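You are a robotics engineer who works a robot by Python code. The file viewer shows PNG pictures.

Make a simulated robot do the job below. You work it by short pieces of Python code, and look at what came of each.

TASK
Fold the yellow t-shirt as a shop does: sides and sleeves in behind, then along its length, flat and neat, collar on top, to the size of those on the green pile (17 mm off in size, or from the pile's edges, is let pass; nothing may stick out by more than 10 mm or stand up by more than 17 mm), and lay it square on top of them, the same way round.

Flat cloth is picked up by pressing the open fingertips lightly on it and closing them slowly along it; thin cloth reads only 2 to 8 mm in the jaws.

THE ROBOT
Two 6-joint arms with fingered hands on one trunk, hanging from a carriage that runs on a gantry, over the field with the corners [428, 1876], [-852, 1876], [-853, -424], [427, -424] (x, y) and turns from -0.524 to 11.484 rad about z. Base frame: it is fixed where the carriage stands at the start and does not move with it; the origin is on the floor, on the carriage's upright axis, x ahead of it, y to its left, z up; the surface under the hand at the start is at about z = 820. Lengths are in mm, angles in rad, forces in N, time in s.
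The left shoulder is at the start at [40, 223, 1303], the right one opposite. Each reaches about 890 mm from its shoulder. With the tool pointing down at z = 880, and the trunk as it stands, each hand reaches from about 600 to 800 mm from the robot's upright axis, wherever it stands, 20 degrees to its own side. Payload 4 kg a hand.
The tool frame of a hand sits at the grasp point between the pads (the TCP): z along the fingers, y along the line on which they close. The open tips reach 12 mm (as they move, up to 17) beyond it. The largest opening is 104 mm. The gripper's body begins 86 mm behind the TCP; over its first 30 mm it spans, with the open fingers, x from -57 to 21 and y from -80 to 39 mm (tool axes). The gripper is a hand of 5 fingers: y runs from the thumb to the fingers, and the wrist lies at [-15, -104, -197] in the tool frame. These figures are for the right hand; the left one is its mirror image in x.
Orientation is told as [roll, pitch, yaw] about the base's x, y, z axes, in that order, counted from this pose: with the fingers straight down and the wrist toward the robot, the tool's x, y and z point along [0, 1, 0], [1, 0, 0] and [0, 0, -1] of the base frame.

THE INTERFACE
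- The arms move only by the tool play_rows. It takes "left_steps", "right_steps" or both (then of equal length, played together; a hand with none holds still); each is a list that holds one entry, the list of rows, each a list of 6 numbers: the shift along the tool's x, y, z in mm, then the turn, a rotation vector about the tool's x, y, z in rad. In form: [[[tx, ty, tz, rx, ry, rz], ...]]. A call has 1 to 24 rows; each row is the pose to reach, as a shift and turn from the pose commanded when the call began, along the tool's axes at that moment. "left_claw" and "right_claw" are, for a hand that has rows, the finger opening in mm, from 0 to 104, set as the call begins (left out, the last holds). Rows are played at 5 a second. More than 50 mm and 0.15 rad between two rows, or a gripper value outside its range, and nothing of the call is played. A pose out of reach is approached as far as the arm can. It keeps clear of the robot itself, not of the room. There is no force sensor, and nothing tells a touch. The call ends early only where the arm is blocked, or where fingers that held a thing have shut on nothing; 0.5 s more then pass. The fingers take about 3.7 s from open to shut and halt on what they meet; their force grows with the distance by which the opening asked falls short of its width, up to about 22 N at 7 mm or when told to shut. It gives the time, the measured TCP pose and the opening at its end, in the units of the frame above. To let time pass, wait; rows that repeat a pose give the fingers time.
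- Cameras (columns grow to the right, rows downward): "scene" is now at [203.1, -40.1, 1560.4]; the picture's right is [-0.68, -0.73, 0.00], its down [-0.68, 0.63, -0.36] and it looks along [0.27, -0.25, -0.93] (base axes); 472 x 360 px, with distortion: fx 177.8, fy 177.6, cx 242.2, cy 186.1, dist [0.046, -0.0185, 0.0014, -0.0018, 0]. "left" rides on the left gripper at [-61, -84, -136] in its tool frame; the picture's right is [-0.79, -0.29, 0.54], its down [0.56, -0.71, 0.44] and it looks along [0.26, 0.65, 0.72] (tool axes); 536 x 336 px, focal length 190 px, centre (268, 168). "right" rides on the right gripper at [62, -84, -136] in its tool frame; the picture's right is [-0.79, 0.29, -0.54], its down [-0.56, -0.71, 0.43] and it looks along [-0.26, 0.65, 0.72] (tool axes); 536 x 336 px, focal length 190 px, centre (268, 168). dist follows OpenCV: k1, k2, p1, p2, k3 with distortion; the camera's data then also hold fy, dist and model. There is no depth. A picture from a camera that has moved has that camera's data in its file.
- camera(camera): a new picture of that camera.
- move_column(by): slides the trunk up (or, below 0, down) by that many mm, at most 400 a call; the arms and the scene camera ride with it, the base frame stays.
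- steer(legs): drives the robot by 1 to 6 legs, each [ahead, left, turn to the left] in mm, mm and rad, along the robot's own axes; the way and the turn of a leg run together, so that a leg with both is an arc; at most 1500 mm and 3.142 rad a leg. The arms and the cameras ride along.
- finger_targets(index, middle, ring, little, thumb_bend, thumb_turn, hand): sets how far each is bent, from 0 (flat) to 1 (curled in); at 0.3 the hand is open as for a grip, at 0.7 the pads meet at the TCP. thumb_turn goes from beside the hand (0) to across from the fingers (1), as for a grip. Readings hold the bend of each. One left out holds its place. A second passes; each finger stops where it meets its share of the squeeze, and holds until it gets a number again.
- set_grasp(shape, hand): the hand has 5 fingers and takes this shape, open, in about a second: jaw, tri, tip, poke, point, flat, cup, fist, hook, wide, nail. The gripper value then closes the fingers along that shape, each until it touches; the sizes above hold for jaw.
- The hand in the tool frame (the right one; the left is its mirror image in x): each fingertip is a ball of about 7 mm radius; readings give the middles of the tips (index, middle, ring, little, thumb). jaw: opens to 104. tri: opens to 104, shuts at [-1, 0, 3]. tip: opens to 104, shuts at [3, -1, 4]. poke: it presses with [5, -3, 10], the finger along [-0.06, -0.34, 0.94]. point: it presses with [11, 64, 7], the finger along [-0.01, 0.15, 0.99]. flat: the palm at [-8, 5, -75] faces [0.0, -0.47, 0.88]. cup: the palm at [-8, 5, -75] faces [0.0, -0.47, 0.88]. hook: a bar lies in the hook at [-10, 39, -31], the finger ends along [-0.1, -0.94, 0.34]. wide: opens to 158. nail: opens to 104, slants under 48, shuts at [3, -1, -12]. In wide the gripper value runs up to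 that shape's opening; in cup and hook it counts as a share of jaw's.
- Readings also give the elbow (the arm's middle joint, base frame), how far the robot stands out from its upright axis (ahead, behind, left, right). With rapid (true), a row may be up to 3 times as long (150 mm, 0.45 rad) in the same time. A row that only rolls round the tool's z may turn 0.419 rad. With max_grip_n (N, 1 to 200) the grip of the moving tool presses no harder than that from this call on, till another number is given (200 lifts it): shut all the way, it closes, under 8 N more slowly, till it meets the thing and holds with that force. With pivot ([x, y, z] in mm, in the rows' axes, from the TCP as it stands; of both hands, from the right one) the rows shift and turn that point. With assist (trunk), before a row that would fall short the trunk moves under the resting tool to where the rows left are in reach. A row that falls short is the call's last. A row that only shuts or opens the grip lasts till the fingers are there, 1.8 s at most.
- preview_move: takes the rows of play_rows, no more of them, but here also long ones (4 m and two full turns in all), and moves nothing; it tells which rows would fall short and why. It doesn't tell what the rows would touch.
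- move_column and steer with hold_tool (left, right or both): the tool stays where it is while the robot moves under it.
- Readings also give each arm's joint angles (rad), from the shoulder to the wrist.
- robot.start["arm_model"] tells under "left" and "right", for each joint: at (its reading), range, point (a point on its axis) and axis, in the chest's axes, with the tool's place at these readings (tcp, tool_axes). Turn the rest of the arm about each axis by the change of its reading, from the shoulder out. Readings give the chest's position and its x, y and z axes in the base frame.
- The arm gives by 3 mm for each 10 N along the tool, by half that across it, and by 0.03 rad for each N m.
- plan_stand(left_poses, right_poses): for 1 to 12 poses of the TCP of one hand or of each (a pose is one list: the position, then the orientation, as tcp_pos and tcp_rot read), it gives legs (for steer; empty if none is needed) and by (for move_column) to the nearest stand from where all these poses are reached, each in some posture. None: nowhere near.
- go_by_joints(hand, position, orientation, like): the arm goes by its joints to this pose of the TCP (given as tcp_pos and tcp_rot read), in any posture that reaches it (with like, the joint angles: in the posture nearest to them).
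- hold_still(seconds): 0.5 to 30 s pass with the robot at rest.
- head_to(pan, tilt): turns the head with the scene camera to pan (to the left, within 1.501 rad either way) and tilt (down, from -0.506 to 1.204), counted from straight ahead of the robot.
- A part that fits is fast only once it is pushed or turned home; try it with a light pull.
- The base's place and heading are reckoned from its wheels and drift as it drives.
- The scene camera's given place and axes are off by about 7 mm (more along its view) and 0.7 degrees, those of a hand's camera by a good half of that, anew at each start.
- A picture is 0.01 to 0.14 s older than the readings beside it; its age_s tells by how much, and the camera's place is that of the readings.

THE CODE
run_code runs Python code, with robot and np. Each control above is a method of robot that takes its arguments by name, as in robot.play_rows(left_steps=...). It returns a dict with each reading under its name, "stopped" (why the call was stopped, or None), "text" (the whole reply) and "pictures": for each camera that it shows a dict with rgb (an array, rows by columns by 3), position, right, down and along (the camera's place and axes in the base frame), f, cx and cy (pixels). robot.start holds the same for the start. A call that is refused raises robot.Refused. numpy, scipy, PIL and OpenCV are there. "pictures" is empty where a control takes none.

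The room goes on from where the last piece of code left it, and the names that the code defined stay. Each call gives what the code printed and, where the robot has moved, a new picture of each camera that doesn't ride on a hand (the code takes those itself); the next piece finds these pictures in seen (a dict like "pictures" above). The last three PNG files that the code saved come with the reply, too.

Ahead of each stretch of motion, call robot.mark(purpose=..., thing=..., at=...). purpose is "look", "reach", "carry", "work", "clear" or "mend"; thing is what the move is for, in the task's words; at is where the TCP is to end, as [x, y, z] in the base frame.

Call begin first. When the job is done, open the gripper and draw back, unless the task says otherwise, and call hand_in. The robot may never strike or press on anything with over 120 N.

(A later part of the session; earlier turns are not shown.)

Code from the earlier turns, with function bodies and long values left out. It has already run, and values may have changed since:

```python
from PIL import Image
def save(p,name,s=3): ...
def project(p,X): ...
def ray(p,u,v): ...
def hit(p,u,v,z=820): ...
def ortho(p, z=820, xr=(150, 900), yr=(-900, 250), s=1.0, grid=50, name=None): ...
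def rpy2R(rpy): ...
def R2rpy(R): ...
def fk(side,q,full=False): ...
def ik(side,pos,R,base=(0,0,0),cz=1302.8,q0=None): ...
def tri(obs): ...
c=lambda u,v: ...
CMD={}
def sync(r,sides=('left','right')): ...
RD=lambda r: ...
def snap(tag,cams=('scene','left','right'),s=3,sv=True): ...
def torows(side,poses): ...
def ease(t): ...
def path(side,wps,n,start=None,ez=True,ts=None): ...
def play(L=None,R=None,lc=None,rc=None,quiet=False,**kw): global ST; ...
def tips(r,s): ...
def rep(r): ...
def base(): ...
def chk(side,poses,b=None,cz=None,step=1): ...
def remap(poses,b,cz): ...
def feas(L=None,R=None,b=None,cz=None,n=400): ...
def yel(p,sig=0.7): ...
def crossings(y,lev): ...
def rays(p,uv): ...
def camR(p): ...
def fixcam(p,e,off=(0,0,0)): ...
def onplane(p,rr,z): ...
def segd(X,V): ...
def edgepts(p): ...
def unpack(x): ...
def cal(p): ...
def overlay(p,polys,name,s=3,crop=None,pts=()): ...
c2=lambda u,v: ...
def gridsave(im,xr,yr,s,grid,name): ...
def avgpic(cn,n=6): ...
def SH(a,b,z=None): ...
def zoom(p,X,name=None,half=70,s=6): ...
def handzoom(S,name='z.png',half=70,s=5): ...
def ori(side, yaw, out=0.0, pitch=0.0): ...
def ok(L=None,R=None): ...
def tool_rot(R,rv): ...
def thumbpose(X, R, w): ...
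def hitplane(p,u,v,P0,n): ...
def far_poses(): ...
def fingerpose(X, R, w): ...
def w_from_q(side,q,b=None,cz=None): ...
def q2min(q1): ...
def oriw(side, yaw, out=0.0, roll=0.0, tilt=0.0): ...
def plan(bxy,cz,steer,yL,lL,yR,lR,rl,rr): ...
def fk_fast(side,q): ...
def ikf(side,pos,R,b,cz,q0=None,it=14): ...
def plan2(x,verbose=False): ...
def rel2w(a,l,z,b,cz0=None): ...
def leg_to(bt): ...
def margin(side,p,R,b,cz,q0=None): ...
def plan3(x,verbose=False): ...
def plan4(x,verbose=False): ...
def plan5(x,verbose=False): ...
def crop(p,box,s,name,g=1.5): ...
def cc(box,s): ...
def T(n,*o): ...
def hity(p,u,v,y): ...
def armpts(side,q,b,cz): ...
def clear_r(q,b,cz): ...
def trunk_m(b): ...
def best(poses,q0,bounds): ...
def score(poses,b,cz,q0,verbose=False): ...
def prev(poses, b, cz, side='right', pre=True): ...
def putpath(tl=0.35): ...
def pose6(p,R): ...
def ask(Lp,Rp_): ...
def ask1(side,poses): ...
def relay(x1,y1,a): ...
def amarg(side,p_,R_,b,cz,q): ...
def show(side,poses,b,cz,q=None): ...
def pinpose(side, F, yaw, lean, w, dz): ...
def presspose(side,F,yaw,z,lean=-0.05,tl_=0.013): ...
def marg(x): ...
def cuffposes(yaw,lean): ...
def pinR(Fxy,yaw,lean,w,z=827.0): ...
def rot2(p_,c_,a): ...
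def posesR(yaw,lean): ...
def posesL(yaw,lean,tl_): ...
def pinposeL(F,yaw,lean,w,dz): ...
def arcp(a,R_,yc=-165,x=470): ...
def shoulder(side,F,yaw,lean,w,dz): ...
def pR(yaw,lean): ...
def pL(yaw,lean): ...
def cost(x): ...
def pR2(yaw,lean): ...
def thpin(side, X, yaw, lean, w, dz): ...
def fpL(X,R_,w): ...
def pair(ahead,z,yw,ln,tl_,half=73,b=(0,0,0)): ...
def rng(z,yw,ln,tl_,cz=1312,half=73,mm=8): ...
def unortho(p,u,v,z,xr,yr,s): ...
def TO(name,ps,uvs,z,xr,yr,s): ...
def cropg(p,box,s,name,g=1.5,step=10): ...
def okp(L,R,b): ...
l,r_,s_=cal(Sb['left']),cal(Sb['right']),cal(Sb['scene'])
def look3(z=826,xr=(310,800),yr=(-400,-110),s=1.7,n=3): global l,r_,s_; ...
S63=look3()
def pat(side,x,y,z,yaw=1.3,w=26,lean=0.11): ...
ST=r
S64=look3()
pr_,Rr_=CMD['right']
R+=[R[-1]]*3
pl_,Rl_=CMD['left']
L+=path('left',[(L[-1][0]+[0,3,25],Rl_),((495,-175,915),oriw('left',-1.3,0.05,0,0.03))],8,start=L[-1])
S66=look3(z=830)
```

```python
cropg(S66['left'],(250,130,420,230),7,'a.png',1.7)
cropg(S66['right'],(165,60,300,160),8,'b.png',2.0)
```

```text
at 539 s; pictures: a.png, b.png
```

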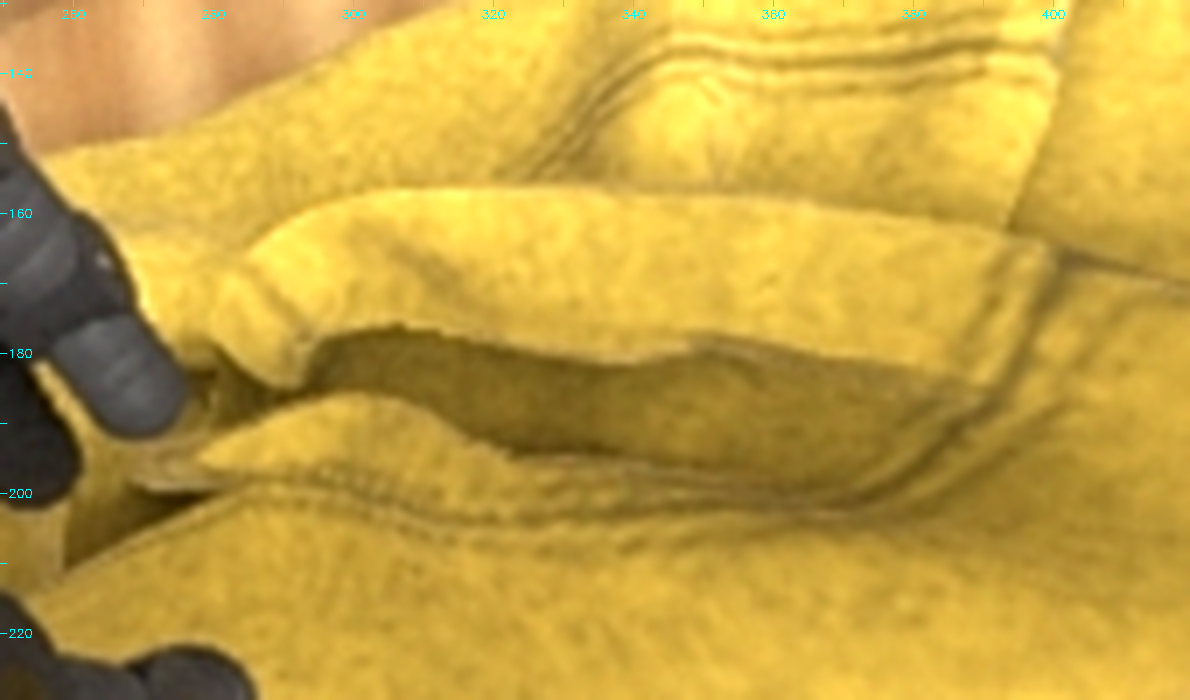

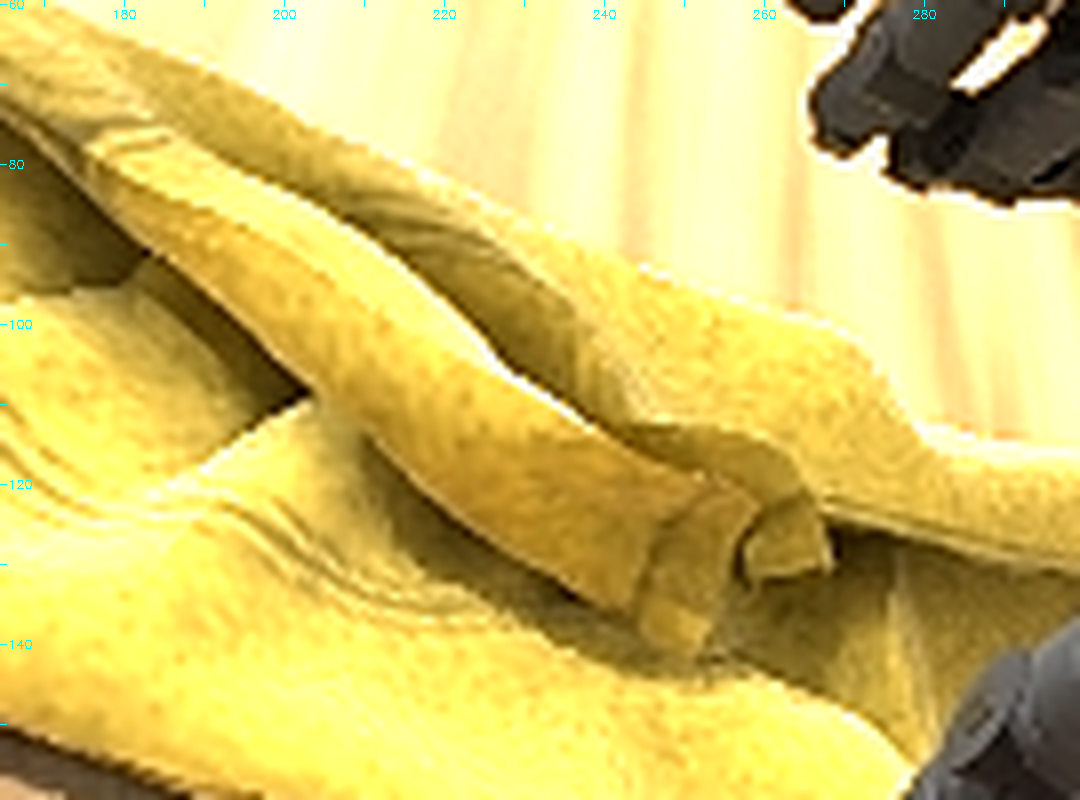

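```python
T('ridge stitch L',(l,294,180),(r_,253,119))
T('ridge cuff edge L',(l,290,185),(r_,259,124))
T('ridge mid L',(l,345,179),(r_,212,91))
T('ridge L edge 310',(l,310,176),(r_,234,109))
T('seam end on ridge',(l,396,168),(r_,177,79))
T('armpit',(l,285,200),(r_,264,121))
T('cuff low',(l,268,199),(r_,268,131))
T('seam mid',(l,340,203),(r_,228,93))
for z in (828,834,840): print(z,'corner',np.round(hit(r_,252,142,z)),'wall edge',np.round(hit(r_,230,129,z)), 'ridge R',np.round(hit(l,305,157,z+12)))
```

```text
ridge stitch L [ 495.3 -231.8  852.3] [[-3.1, 0.3], [-2.4, -0.4]]
ridge cuff edge L [ 506.  -231.1  846.9] [[-4.9, 0.2], [-3.9, -0.6]]
ridge mid L [ 434.2 -211.4  852.7] [[2.0, -0.5], [1.4, 0.6]]
ridge L edge 310 [ 469.4 -228.   853.1] [[1.5, -0.2], [1.1, 0.3]]
seam end on ridge [ 387.8 -211.   844.9] [[2.0, -0.7], [1.3, 0.8]]
armpit [ 516.6 -214.9  843.7] [[-5.0, 0.1], [-3.8, -0.5]]
cuff low [ 535.6 -224.4  838.4] [[0.5, -0.0], [0.4, 0.0]]
seam mid [ 452.3 -190.7  846.8] [[-3.9, 0.6], [-2.4, -0.9]]
828 corner [ 511. -253.  828.] wall edge [ 473. -244.  828.] ridge R [ 475. -267.  840.]
834 corner [ 509. -259.  834.] wall edge [ 472. -251.  834.] ridge R [ 474. -263.  846.]
840 corner [ 506. -265.  840.] wall edge [ 470. -257.  840.] ridge R [ 472. -258.  852.]
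at 539 s; pictures: none, as the robot has not moved
```

```python
Rr=oriw('right',1.38,0.0,0,0.08); Pr=np.array([488,-246,849.5])
pL=pat('left',462,-163,829.5,yaw=1.35)
R=path('right',[((492,-275,895),Rr),(Pr+[0,0,25],Rr),(Pr,Rr)],14)
L=path('left',[(pL[0]+[0,25,50],oriw('left',-1.35,0.11,0,0.08))],9); L+=[L[-1]]*5
print(np.round(pL[0])); print(feas(L,R))
print(feas([pL],[(np.array([462,-268,875.]),oriw('right',1.5,0,0,0.08))]))
```

```text
[ 448. -145.  835.]
right hand would fall short: row 11, 12 (row 11: the arm would meet the robot's body; short by 6.0 mm and 0.0 rad; another posture of the arm reaches the last pose; with assist the robot looks for a place from which the rows are in reach)
every row is in reach
at 539 s; pictures: scene
```

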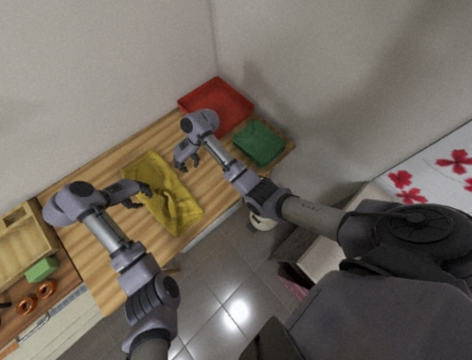

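```python
Rr=oriw('right',1.36,0.06,0,0.11); Pr=np.array([488,-246.5,850.])
R=path('right',[((492,-278,895),Rr),(Pr+[0,0,25],Rr),(Pr,Rr)],14)
Rup=path('right',[(Pr+[-2,-3,25],Rr),((476,-258,885),oriw('right',1.45,0.06,0,0.1))],7,start=R[-1])
ok(L+[L[-1]]*7,R+Rup)
robot.mark(purpose='mend',thing='left sleeve of the yellow t-shirt',at=list(map(float,Pr)))
play(L,R,rc=38); print(np.round(tips(ST,'right'),1))
Sa={c:avgpic(c,2) for c in ('left','right')}
Image.fromarray(np.vstack([Sa['left']['rgb'],Sa['right']['rgb']])).resize((1072,1344),Image.BICUBIC).save('h.png')
```

```text
t 542.4 stopped None chest [-97.1, -254.5, 1312.2]
  left [448.7, -120.3, 885.4] [-0.112, -0.077, -1.346] err [0.4 0.1 0.5] w 25.7 bend [0.6, 0.59, 0.6, 0.6, 0.6, 1.0]
     tips [[-7.5, 19.8, 4.5], [9.7, 21.1, 3.7], [27.5, 21.1, 0.7], [48.6, 21.1, -12.2], [-0.2, -21.4, 3.0]]
  right [487.7, -246.2, 849.8] [0.056, -0.108, 1.358] err [-0.3  0.3 -0.2] w 37.4 bend [0.56, 0.55, 0.55, 0.55, 0.56, 1.0]
     tips [[8.2, 26.3, 3.9], [-9.7, 26.1, 3.8], [-27.5, 26.4, -0.5], [-49.5, 27.7, -11.8], [-0.3, -26.9, 2.7]]
[[ 485.1 -218.5  849.2]
 [ 502.5 -222.4  848.3]
 [ 520.1 -226.2  851.6]
 [ 542.3 -230.8  861.7]
 [ 482.3 -272.1  844.2]]
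at 542 s; pictures: scene, h.png
```

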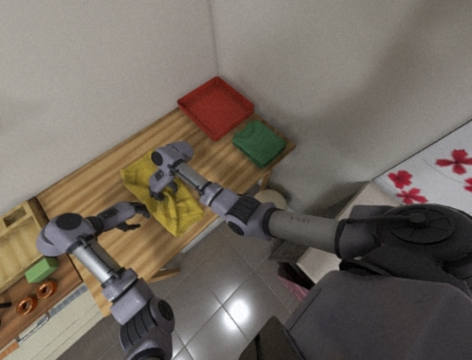

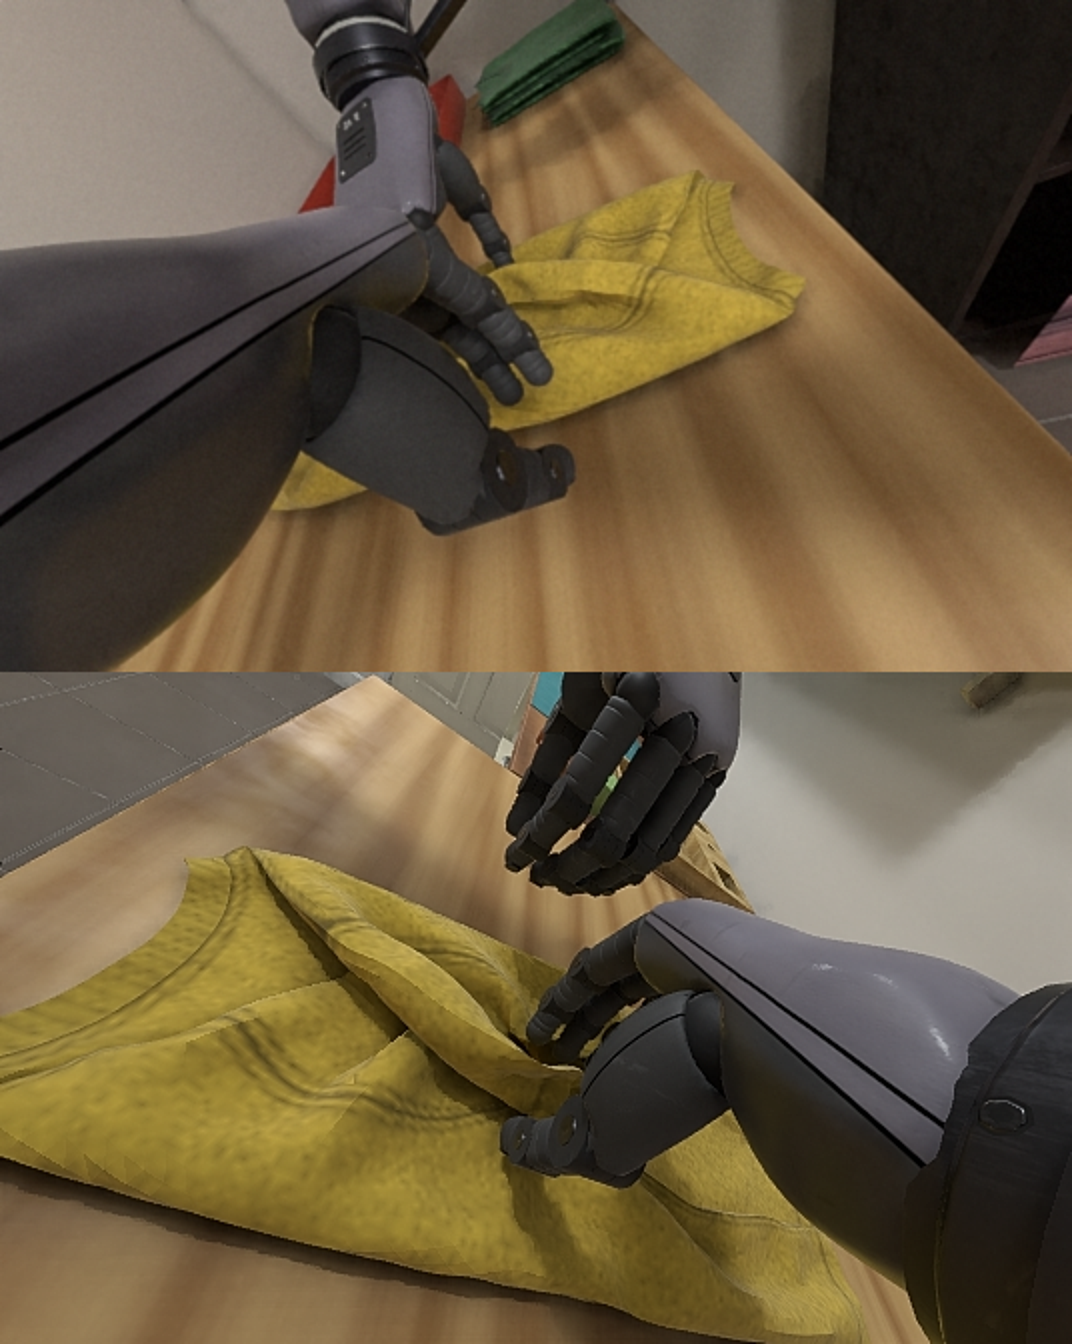

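```python
Rc=[(Pr+[0,0,-0.3*k],oriw('right',1.36,0.06,0,0.11)) for k in range(1,9)]
play(None,Rc,rc=0)
Rup=path('right',[(Pr+[-2,-3,22],Rr),((478,-258,884),oriw('right',1.45,0.06,0,0.1))],7)
ok(None,Rup); play(None,Rup)
Sa={c:avgpic(c,2) for c in ('left','right')}
Image.fromarray(np.vstack([Sa['left']['rgb'],Sa['right']['rgb']])).resize((1072,1344),Image.BICUBIC).save('h.png')
```

```text
t 546.2 stopped None chest [-97.1, -254.6, 1312.2]
  left [448.7, -120.3, 885.4] [-0.112, -0.077, -1.346] err [0.4 0.1 0.5] w 25.7 bend [0.6, 0.59, 0.6, 0.6, 0.6, 1.0]
     tips [[-7.5, 19.8, 4.5], [9.7, 21.1, 3.7], [27.5, 21.1, 0.7], [48.6, 21.1, -12.2], [-0.2, -21.4, 3.0]]
  right [487.9, -246.4, 847.9] [0.056, -0.108, 1.358] err [-0.1  0.1  0.3] w 0.0 bend [0.69, 0.7, 0.72, 0.72, 0.7, 1.0]
     tips [[5.3, 5.3, 5.4], [-10.7, 3.6, 6.4], [-25.6, 0.7, 0.1], [-42.9, 0.8, -12.0], [0.0, -5.6, 4.1]]
t 548.1 stopped None chest [-97.1, -254.6, 1312.2]
  left [448.6, -120.3, 885.4] [-0.112, -0.077, -1.346] err [0.3 0.1 0.5] w 25.7 bend [0.6, 0.59, 0.6, 0.6, 0.6, 1.0]
     tips [[-7.5, 19.8, 4.5], [9.7, 21.1, 3.7], [27.5, 21.1, 0.7], [48.6, 21.1, -12.2], [-0.2, -21.4, 3.0]]
  right [477.7, -258.1, 884.0] [0.056, -0.098, 1.449] err [-0.3 -0.1  0. ] w 0.0 bend [0.69, 0.7, 0.72, 0.72, 0.7, 1.0]
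     tips [[5.3, 5.3, 5.4], [-10.7, 3.6, 6.4], [-25.6, 0.7, 0.1], [-42.9, 0.8, -12.0], [0.0, -5.6, 4.1]]
at 548 s; pictures: scene, h.png
```

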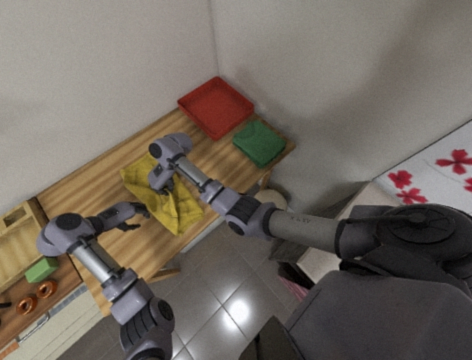

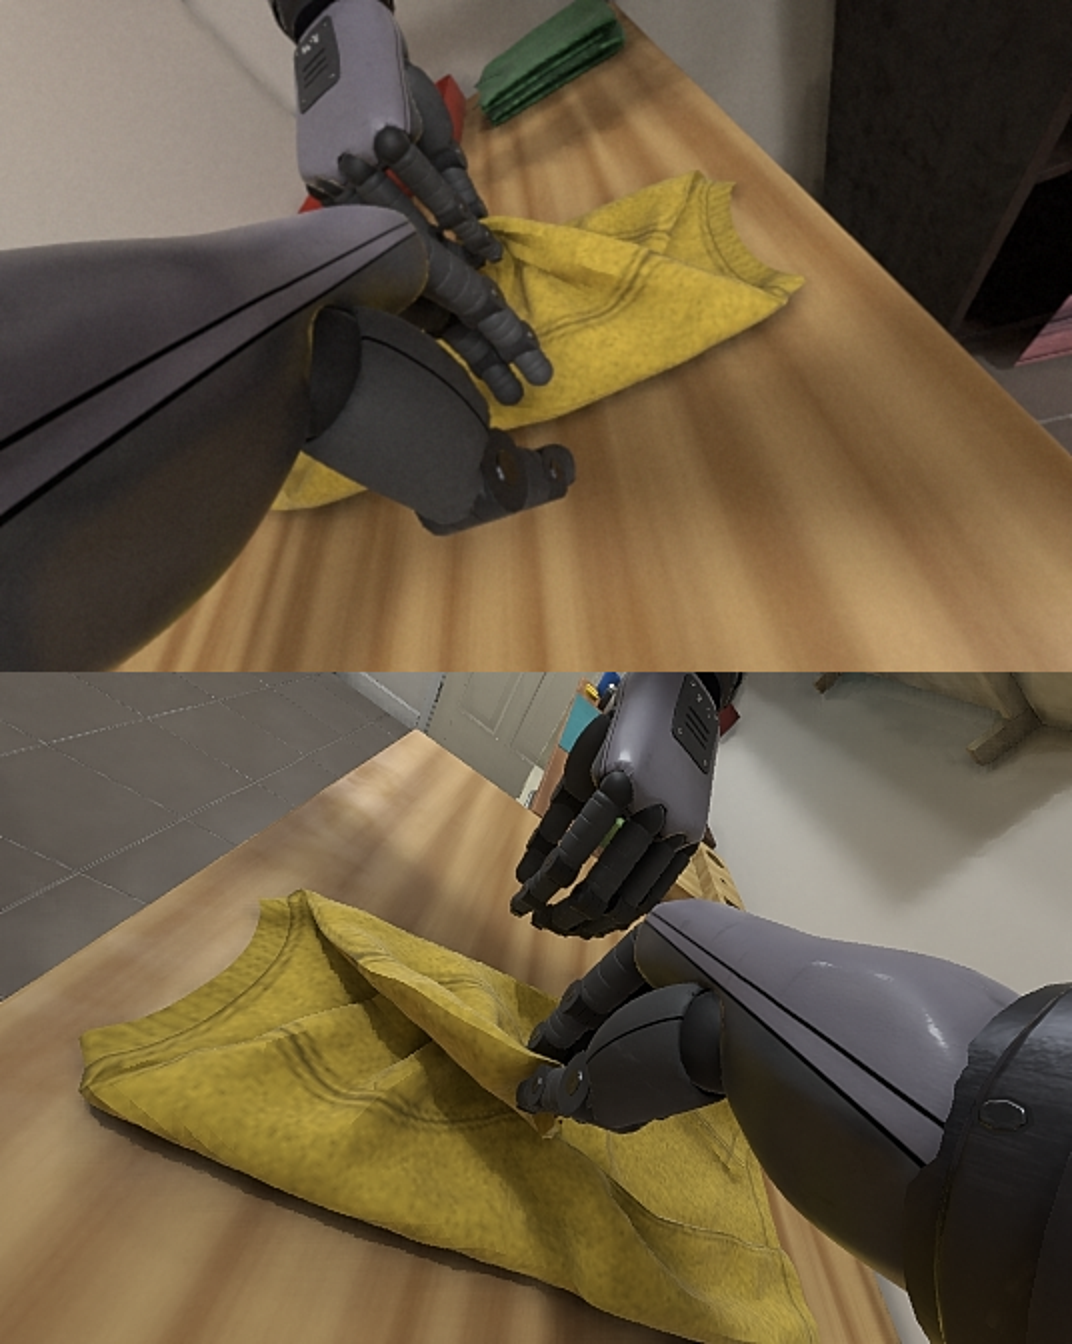

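```python
L=path('left',[(pL[0]+[0,3,22],pL[1]),pL],7); L+=[pL]*9
R=[CMD['right']]*5+path('right',[((460,-266,882),oriw('right',1.4,0.1,0,0.15)),((446,-274,857),oriw('right',1.33,0.12,0,0.22))],11)
print(feas(L,R))
```

```text
every row is in reach
at 548 s; pictures: scene
```

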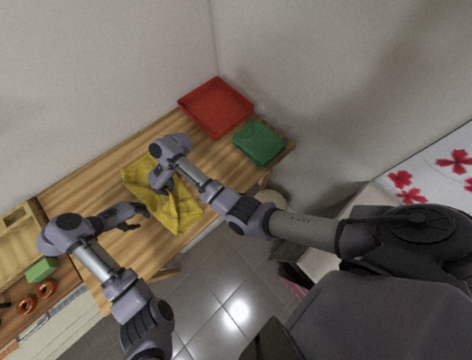

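```python
robot.mark(purpose='mend',thing='left sleeve of the yellow t-shirt',at=[446,-274,857])
play(L,R)
S67=look3(z=832)
```

```text
t 551.7 stopped None chest [-96.9, -254.5, 1312.2]
  left [448.9, -145.6, 835.8] [-0.106, 0.002, -1.347] err [ 0.6 -0.2  0.9] w 26.5 bend [0.6, 0.6, 0.6, 0.6, 0.6, 1.0]
     tips [[-7.5, 19.8, 4.5], [9.9, 19.7, 3.9], [28.6, 20.2, -0.3], [48.6, 21.1, -12.2], [-0.2, -21.4, 3.0]]
  right [445.4, -273.8, 856.9] [0.12, -0.218, 1.33] err [-0.6  0.2 -0.1] w 0.0 bend [0.69, 0.7, 0.72, 0.72, 0.7, 1.0]
     tips [[5.3, 5.3, 5.4], [-10.7, 3.6, 6.4], [-25.6, 0.7, 0.1], [-42.9, 0.8, -12.0], [0.0, -5.6, 4.1]]
cams [390. -80. 965.] [ 372. -377.  978.] [  98. -302. 1563.]
at 552 s; pictures: scene, _t.png, o.png, h.png
```

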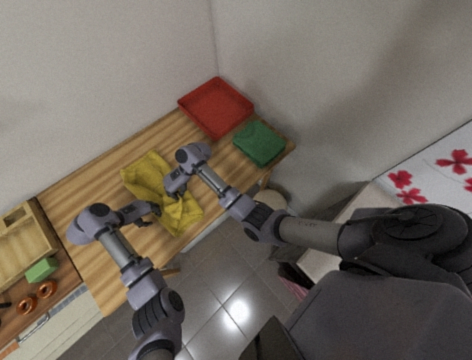

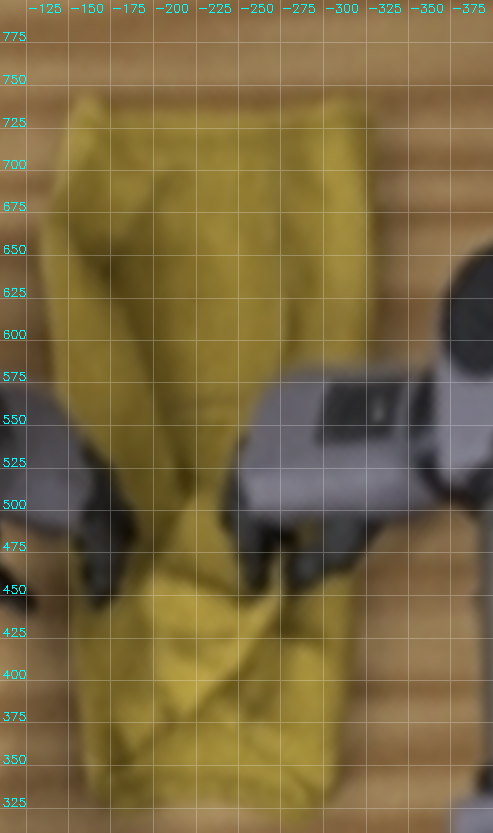

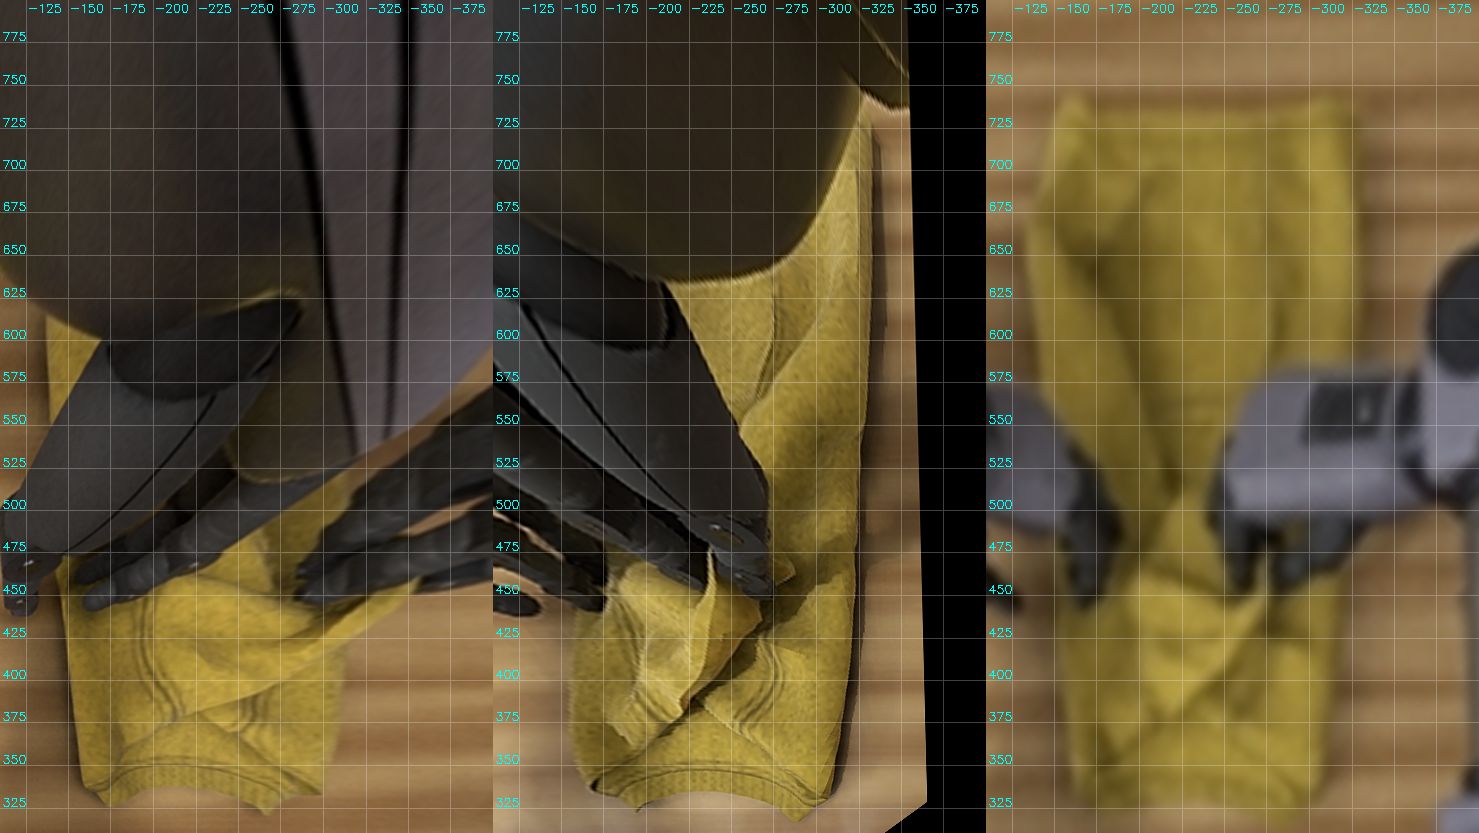

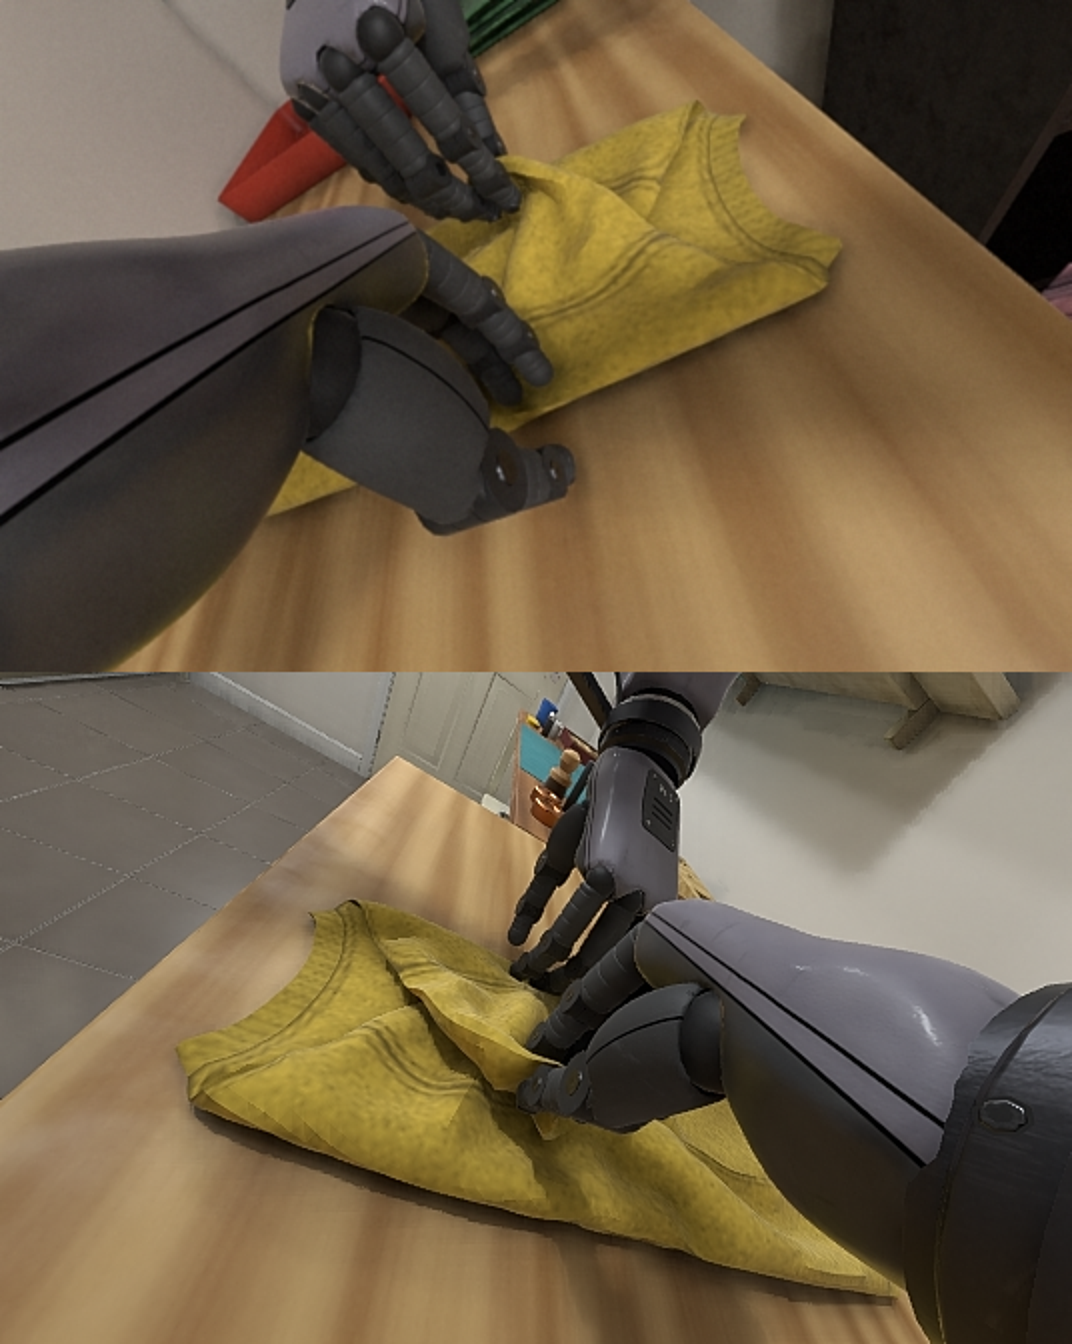

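```python
pr_,Rr_=CMD['right']
R=[(pr_+[0,-1.2*k,0.8*k],Rr_) for k in range(1,6)]
R+=path('right',[(R[-1][0]+[0,-3,22],Rr_),((455,-305,900),oriw('right',1.33,0.11,0,0.08))],7,start=R[-1])
pl_,Rl_=CMD['left']
L=[CMD['left']]*6+path('left',[(pl_+[0,0,25],Rl_),((470,-135,885),Rl_)],6)
ok(L,R)
robot.mark(purpose='clear',thing='left sleeve of the yellow t-shirt',at=[455,-305,900])
play(L,R,rc=26)
S68=look3(z=832)
```

```text
t 559.0 stopped None chest [-97.2, -254.5, 1312.2]
  left [469.8, -134.5, 885.5] [-0.11, 0.004, -1.347] err [-0.2  0.5  0.5] w 26.5 bend [0.6, 0.6, 0.6, 0.6, 0.6, 1.0]
     tips [[-7.5, 19.8, 4.5], [9.9, 19.7, 3.9], [27.4, 21.0, 0.2], [48.6, 21.1, -12.2], [-0.2, -21.4, 3.0]]
  right [453.9, -305.2, 899.9] [0.108, -0.078, 1.33] err [-1.1 -0.2 -0.1] w 27.3 bend [0.6, 0.6, 0.6, 0.6, 0.6, 1.0]
     tips [[6.5, 20.1, 4.0], [-10.3, 20.8, 3.9], [-28.2, 20.3, 0.4], [-47.0, 21.0, -11.7], [-0.3, -21.0, 2.2]]
cams [ 411.  -69. 1015.] [ 383. -390. 1035.] [  98. -302. 1563.]
at 559 s; pictures: scene, _t.png, o.png, h.png
```

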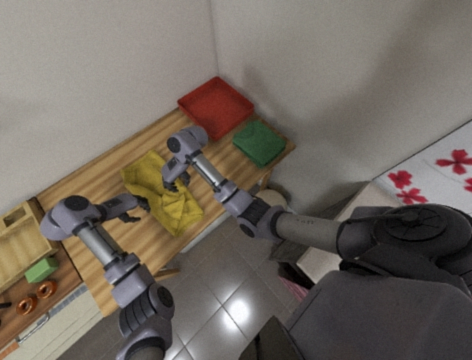

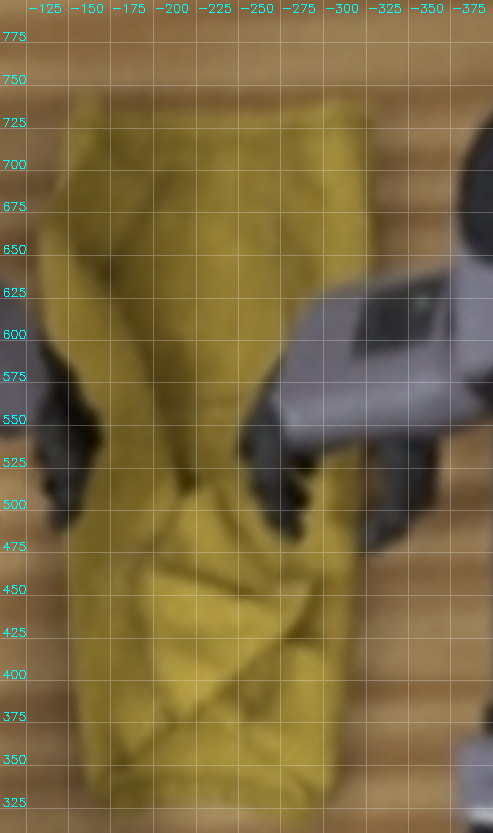

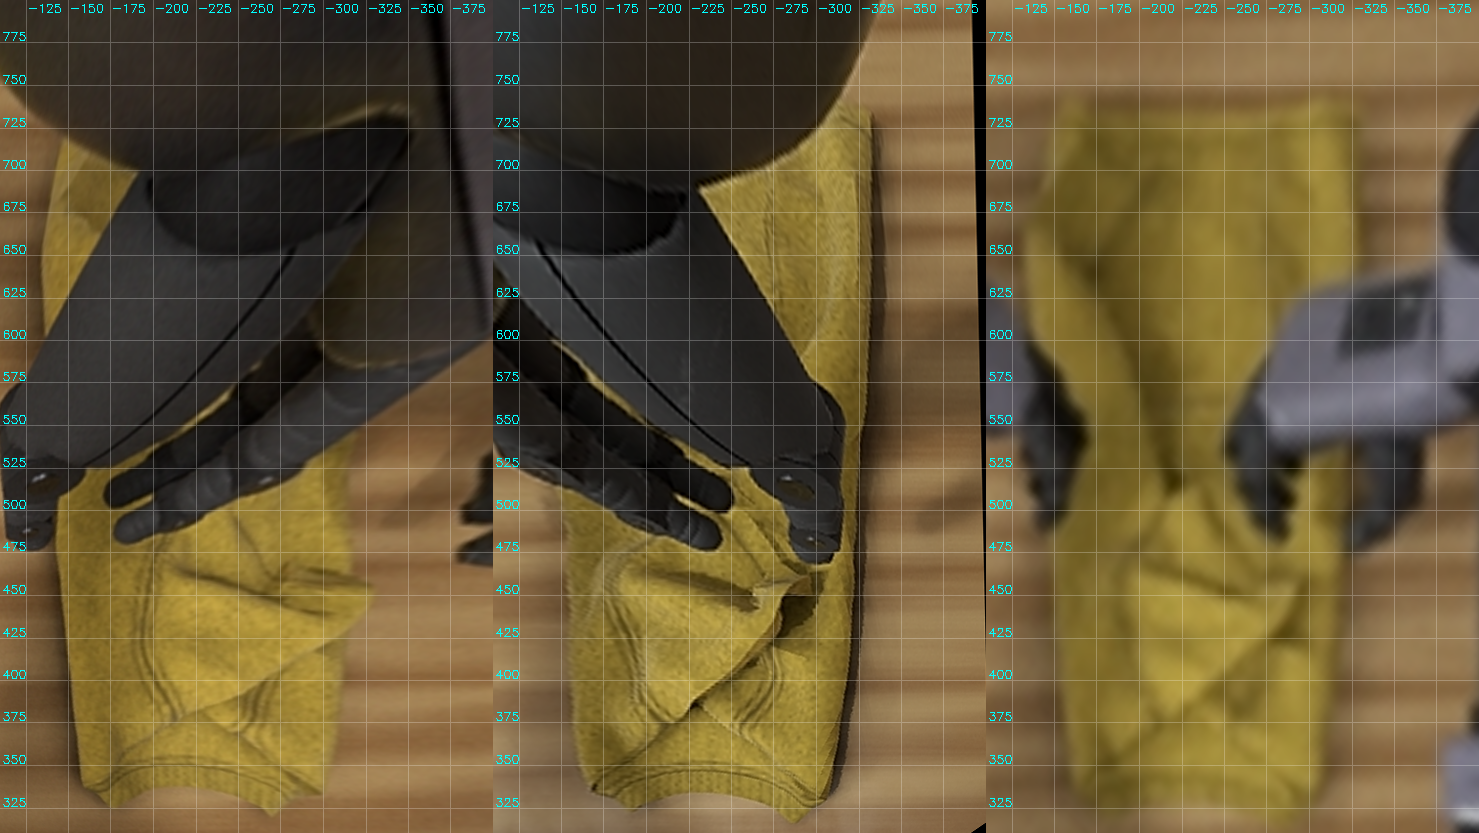

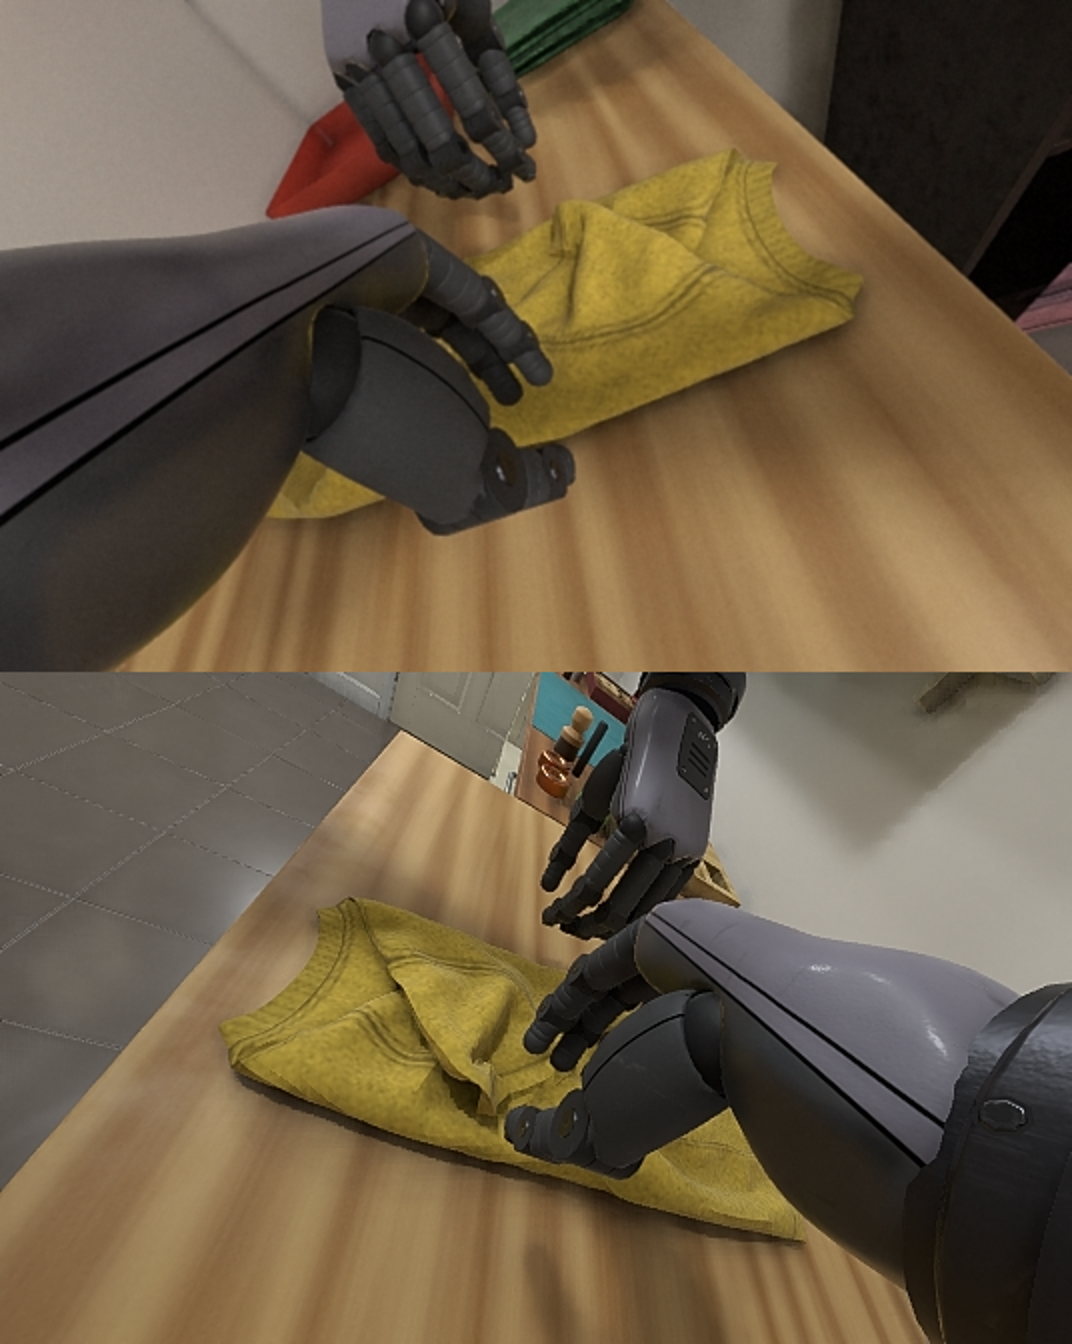

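```python
p1=pat('right',441,-287,831.5,yaw=1.3); p2=pat('right',447,-240,831.5,yaw=1.4)
up=np.array([0,0,1.])
R=path('right',[(p1[0]+32*up,p1[1]),p1],7)+[p1]
R+=path('right',[(p1[0]+26*up,p1[1]),((p1[0]+p2[0])/2+34*up,p2[1]),(p2[0]+26*up,p2[1]),p2],9,start=p1)+[p2]
R+=path('right',[(p2[0]+25*up,p2[1]),((470,-300,895),oriw('right',1.15,0.1,0,0.04))],6,start=p2)
print(len(R),feas(None,R))
```

```text
24 right hand would fall short: row 3, 4, 5, 6, 7, 8, 9, 10, 11, 12, 13, 14, 15, 16, 17, 18, 19, 20, 21, 22, 23 (row 3: the arm would meet the robot's body; short by 4.0 mm and 0.0 rad; another posture of the arm reaches the last pose; with assist the robot looks for a place from which the rows are in reach)
at 559 s; pictures: scene
```

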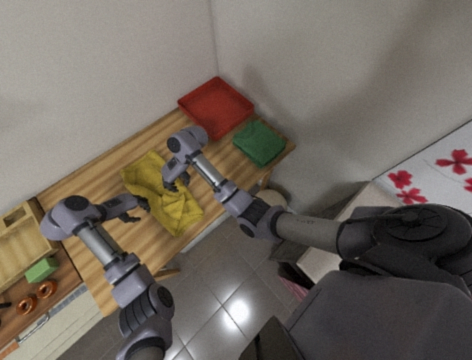

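```python
p1=pat('right',443,-287,831.5,yaw=1.55,lean=0.13); p2=pat('right',449,-243,831.5,yaw=1.6,lean=0.14)
R=path('right',[(p1[0]+32*up,p1[1]),p1],7)+[p1]
R+=path('right',[(p1[0]+26*up,p1[1]),((p1[0]+p2[0])/2+34*up,p2[1]),(p2[0]+26*up,p2[1]),p2],9,start=p1)+[p2]
R+=path('right',[(p2[0]+25*up,p2[1]),((478,-305,895),oriw('right',1.3,0.1,0,0.04))],6,start=p2)
ok(None,R)
robot.mark(purpose='work',thing='sleeves of the yellow t-shirt: pat flat',at=list(map(float,p2[0])))
play(None,R)
S69=look3(z=830)
```

```text
t 564.3 stopped None chest [-97.2, -254.6, 1312.2]
  left [469.9, -135.1, 884.9] [-0.108, 0.004, -1.347] err [-0.1 -0.1 -0.1] w 26.5 bend [0.6, 0.6, 0.6, 0.6, 0.6, 1.0]
     tips [[-7.5, 19.8, 4.5], [9.9, 19.7, 3.9], [27.4, 21.0, 0.2], [48.6, 21.1, -12.2], [-0.2, -21.4, 3.0]]
  right [477.0, -305.6, 895.0] [0.096, -0.04, 1.3] err [-1.  -0.6  0. ] w 26.5 bend [0.61, 0.6, 0.6, 0.6, 0.6, 1.0]
     tips [[6.5, 20.1, 4.0], [-9.7, 20.6, 3.7], [-28.1, 19.8, -0.5], [-47.0, 21.0, -11.7], [-0.3, -21.0, 2.2]]
cams [ 411.  -69. 1014.] [ 403. -383. 1033.] [  98. -302. 1563.]
at 564 s; pictures: scene, _t.png, o.png, h.png
```

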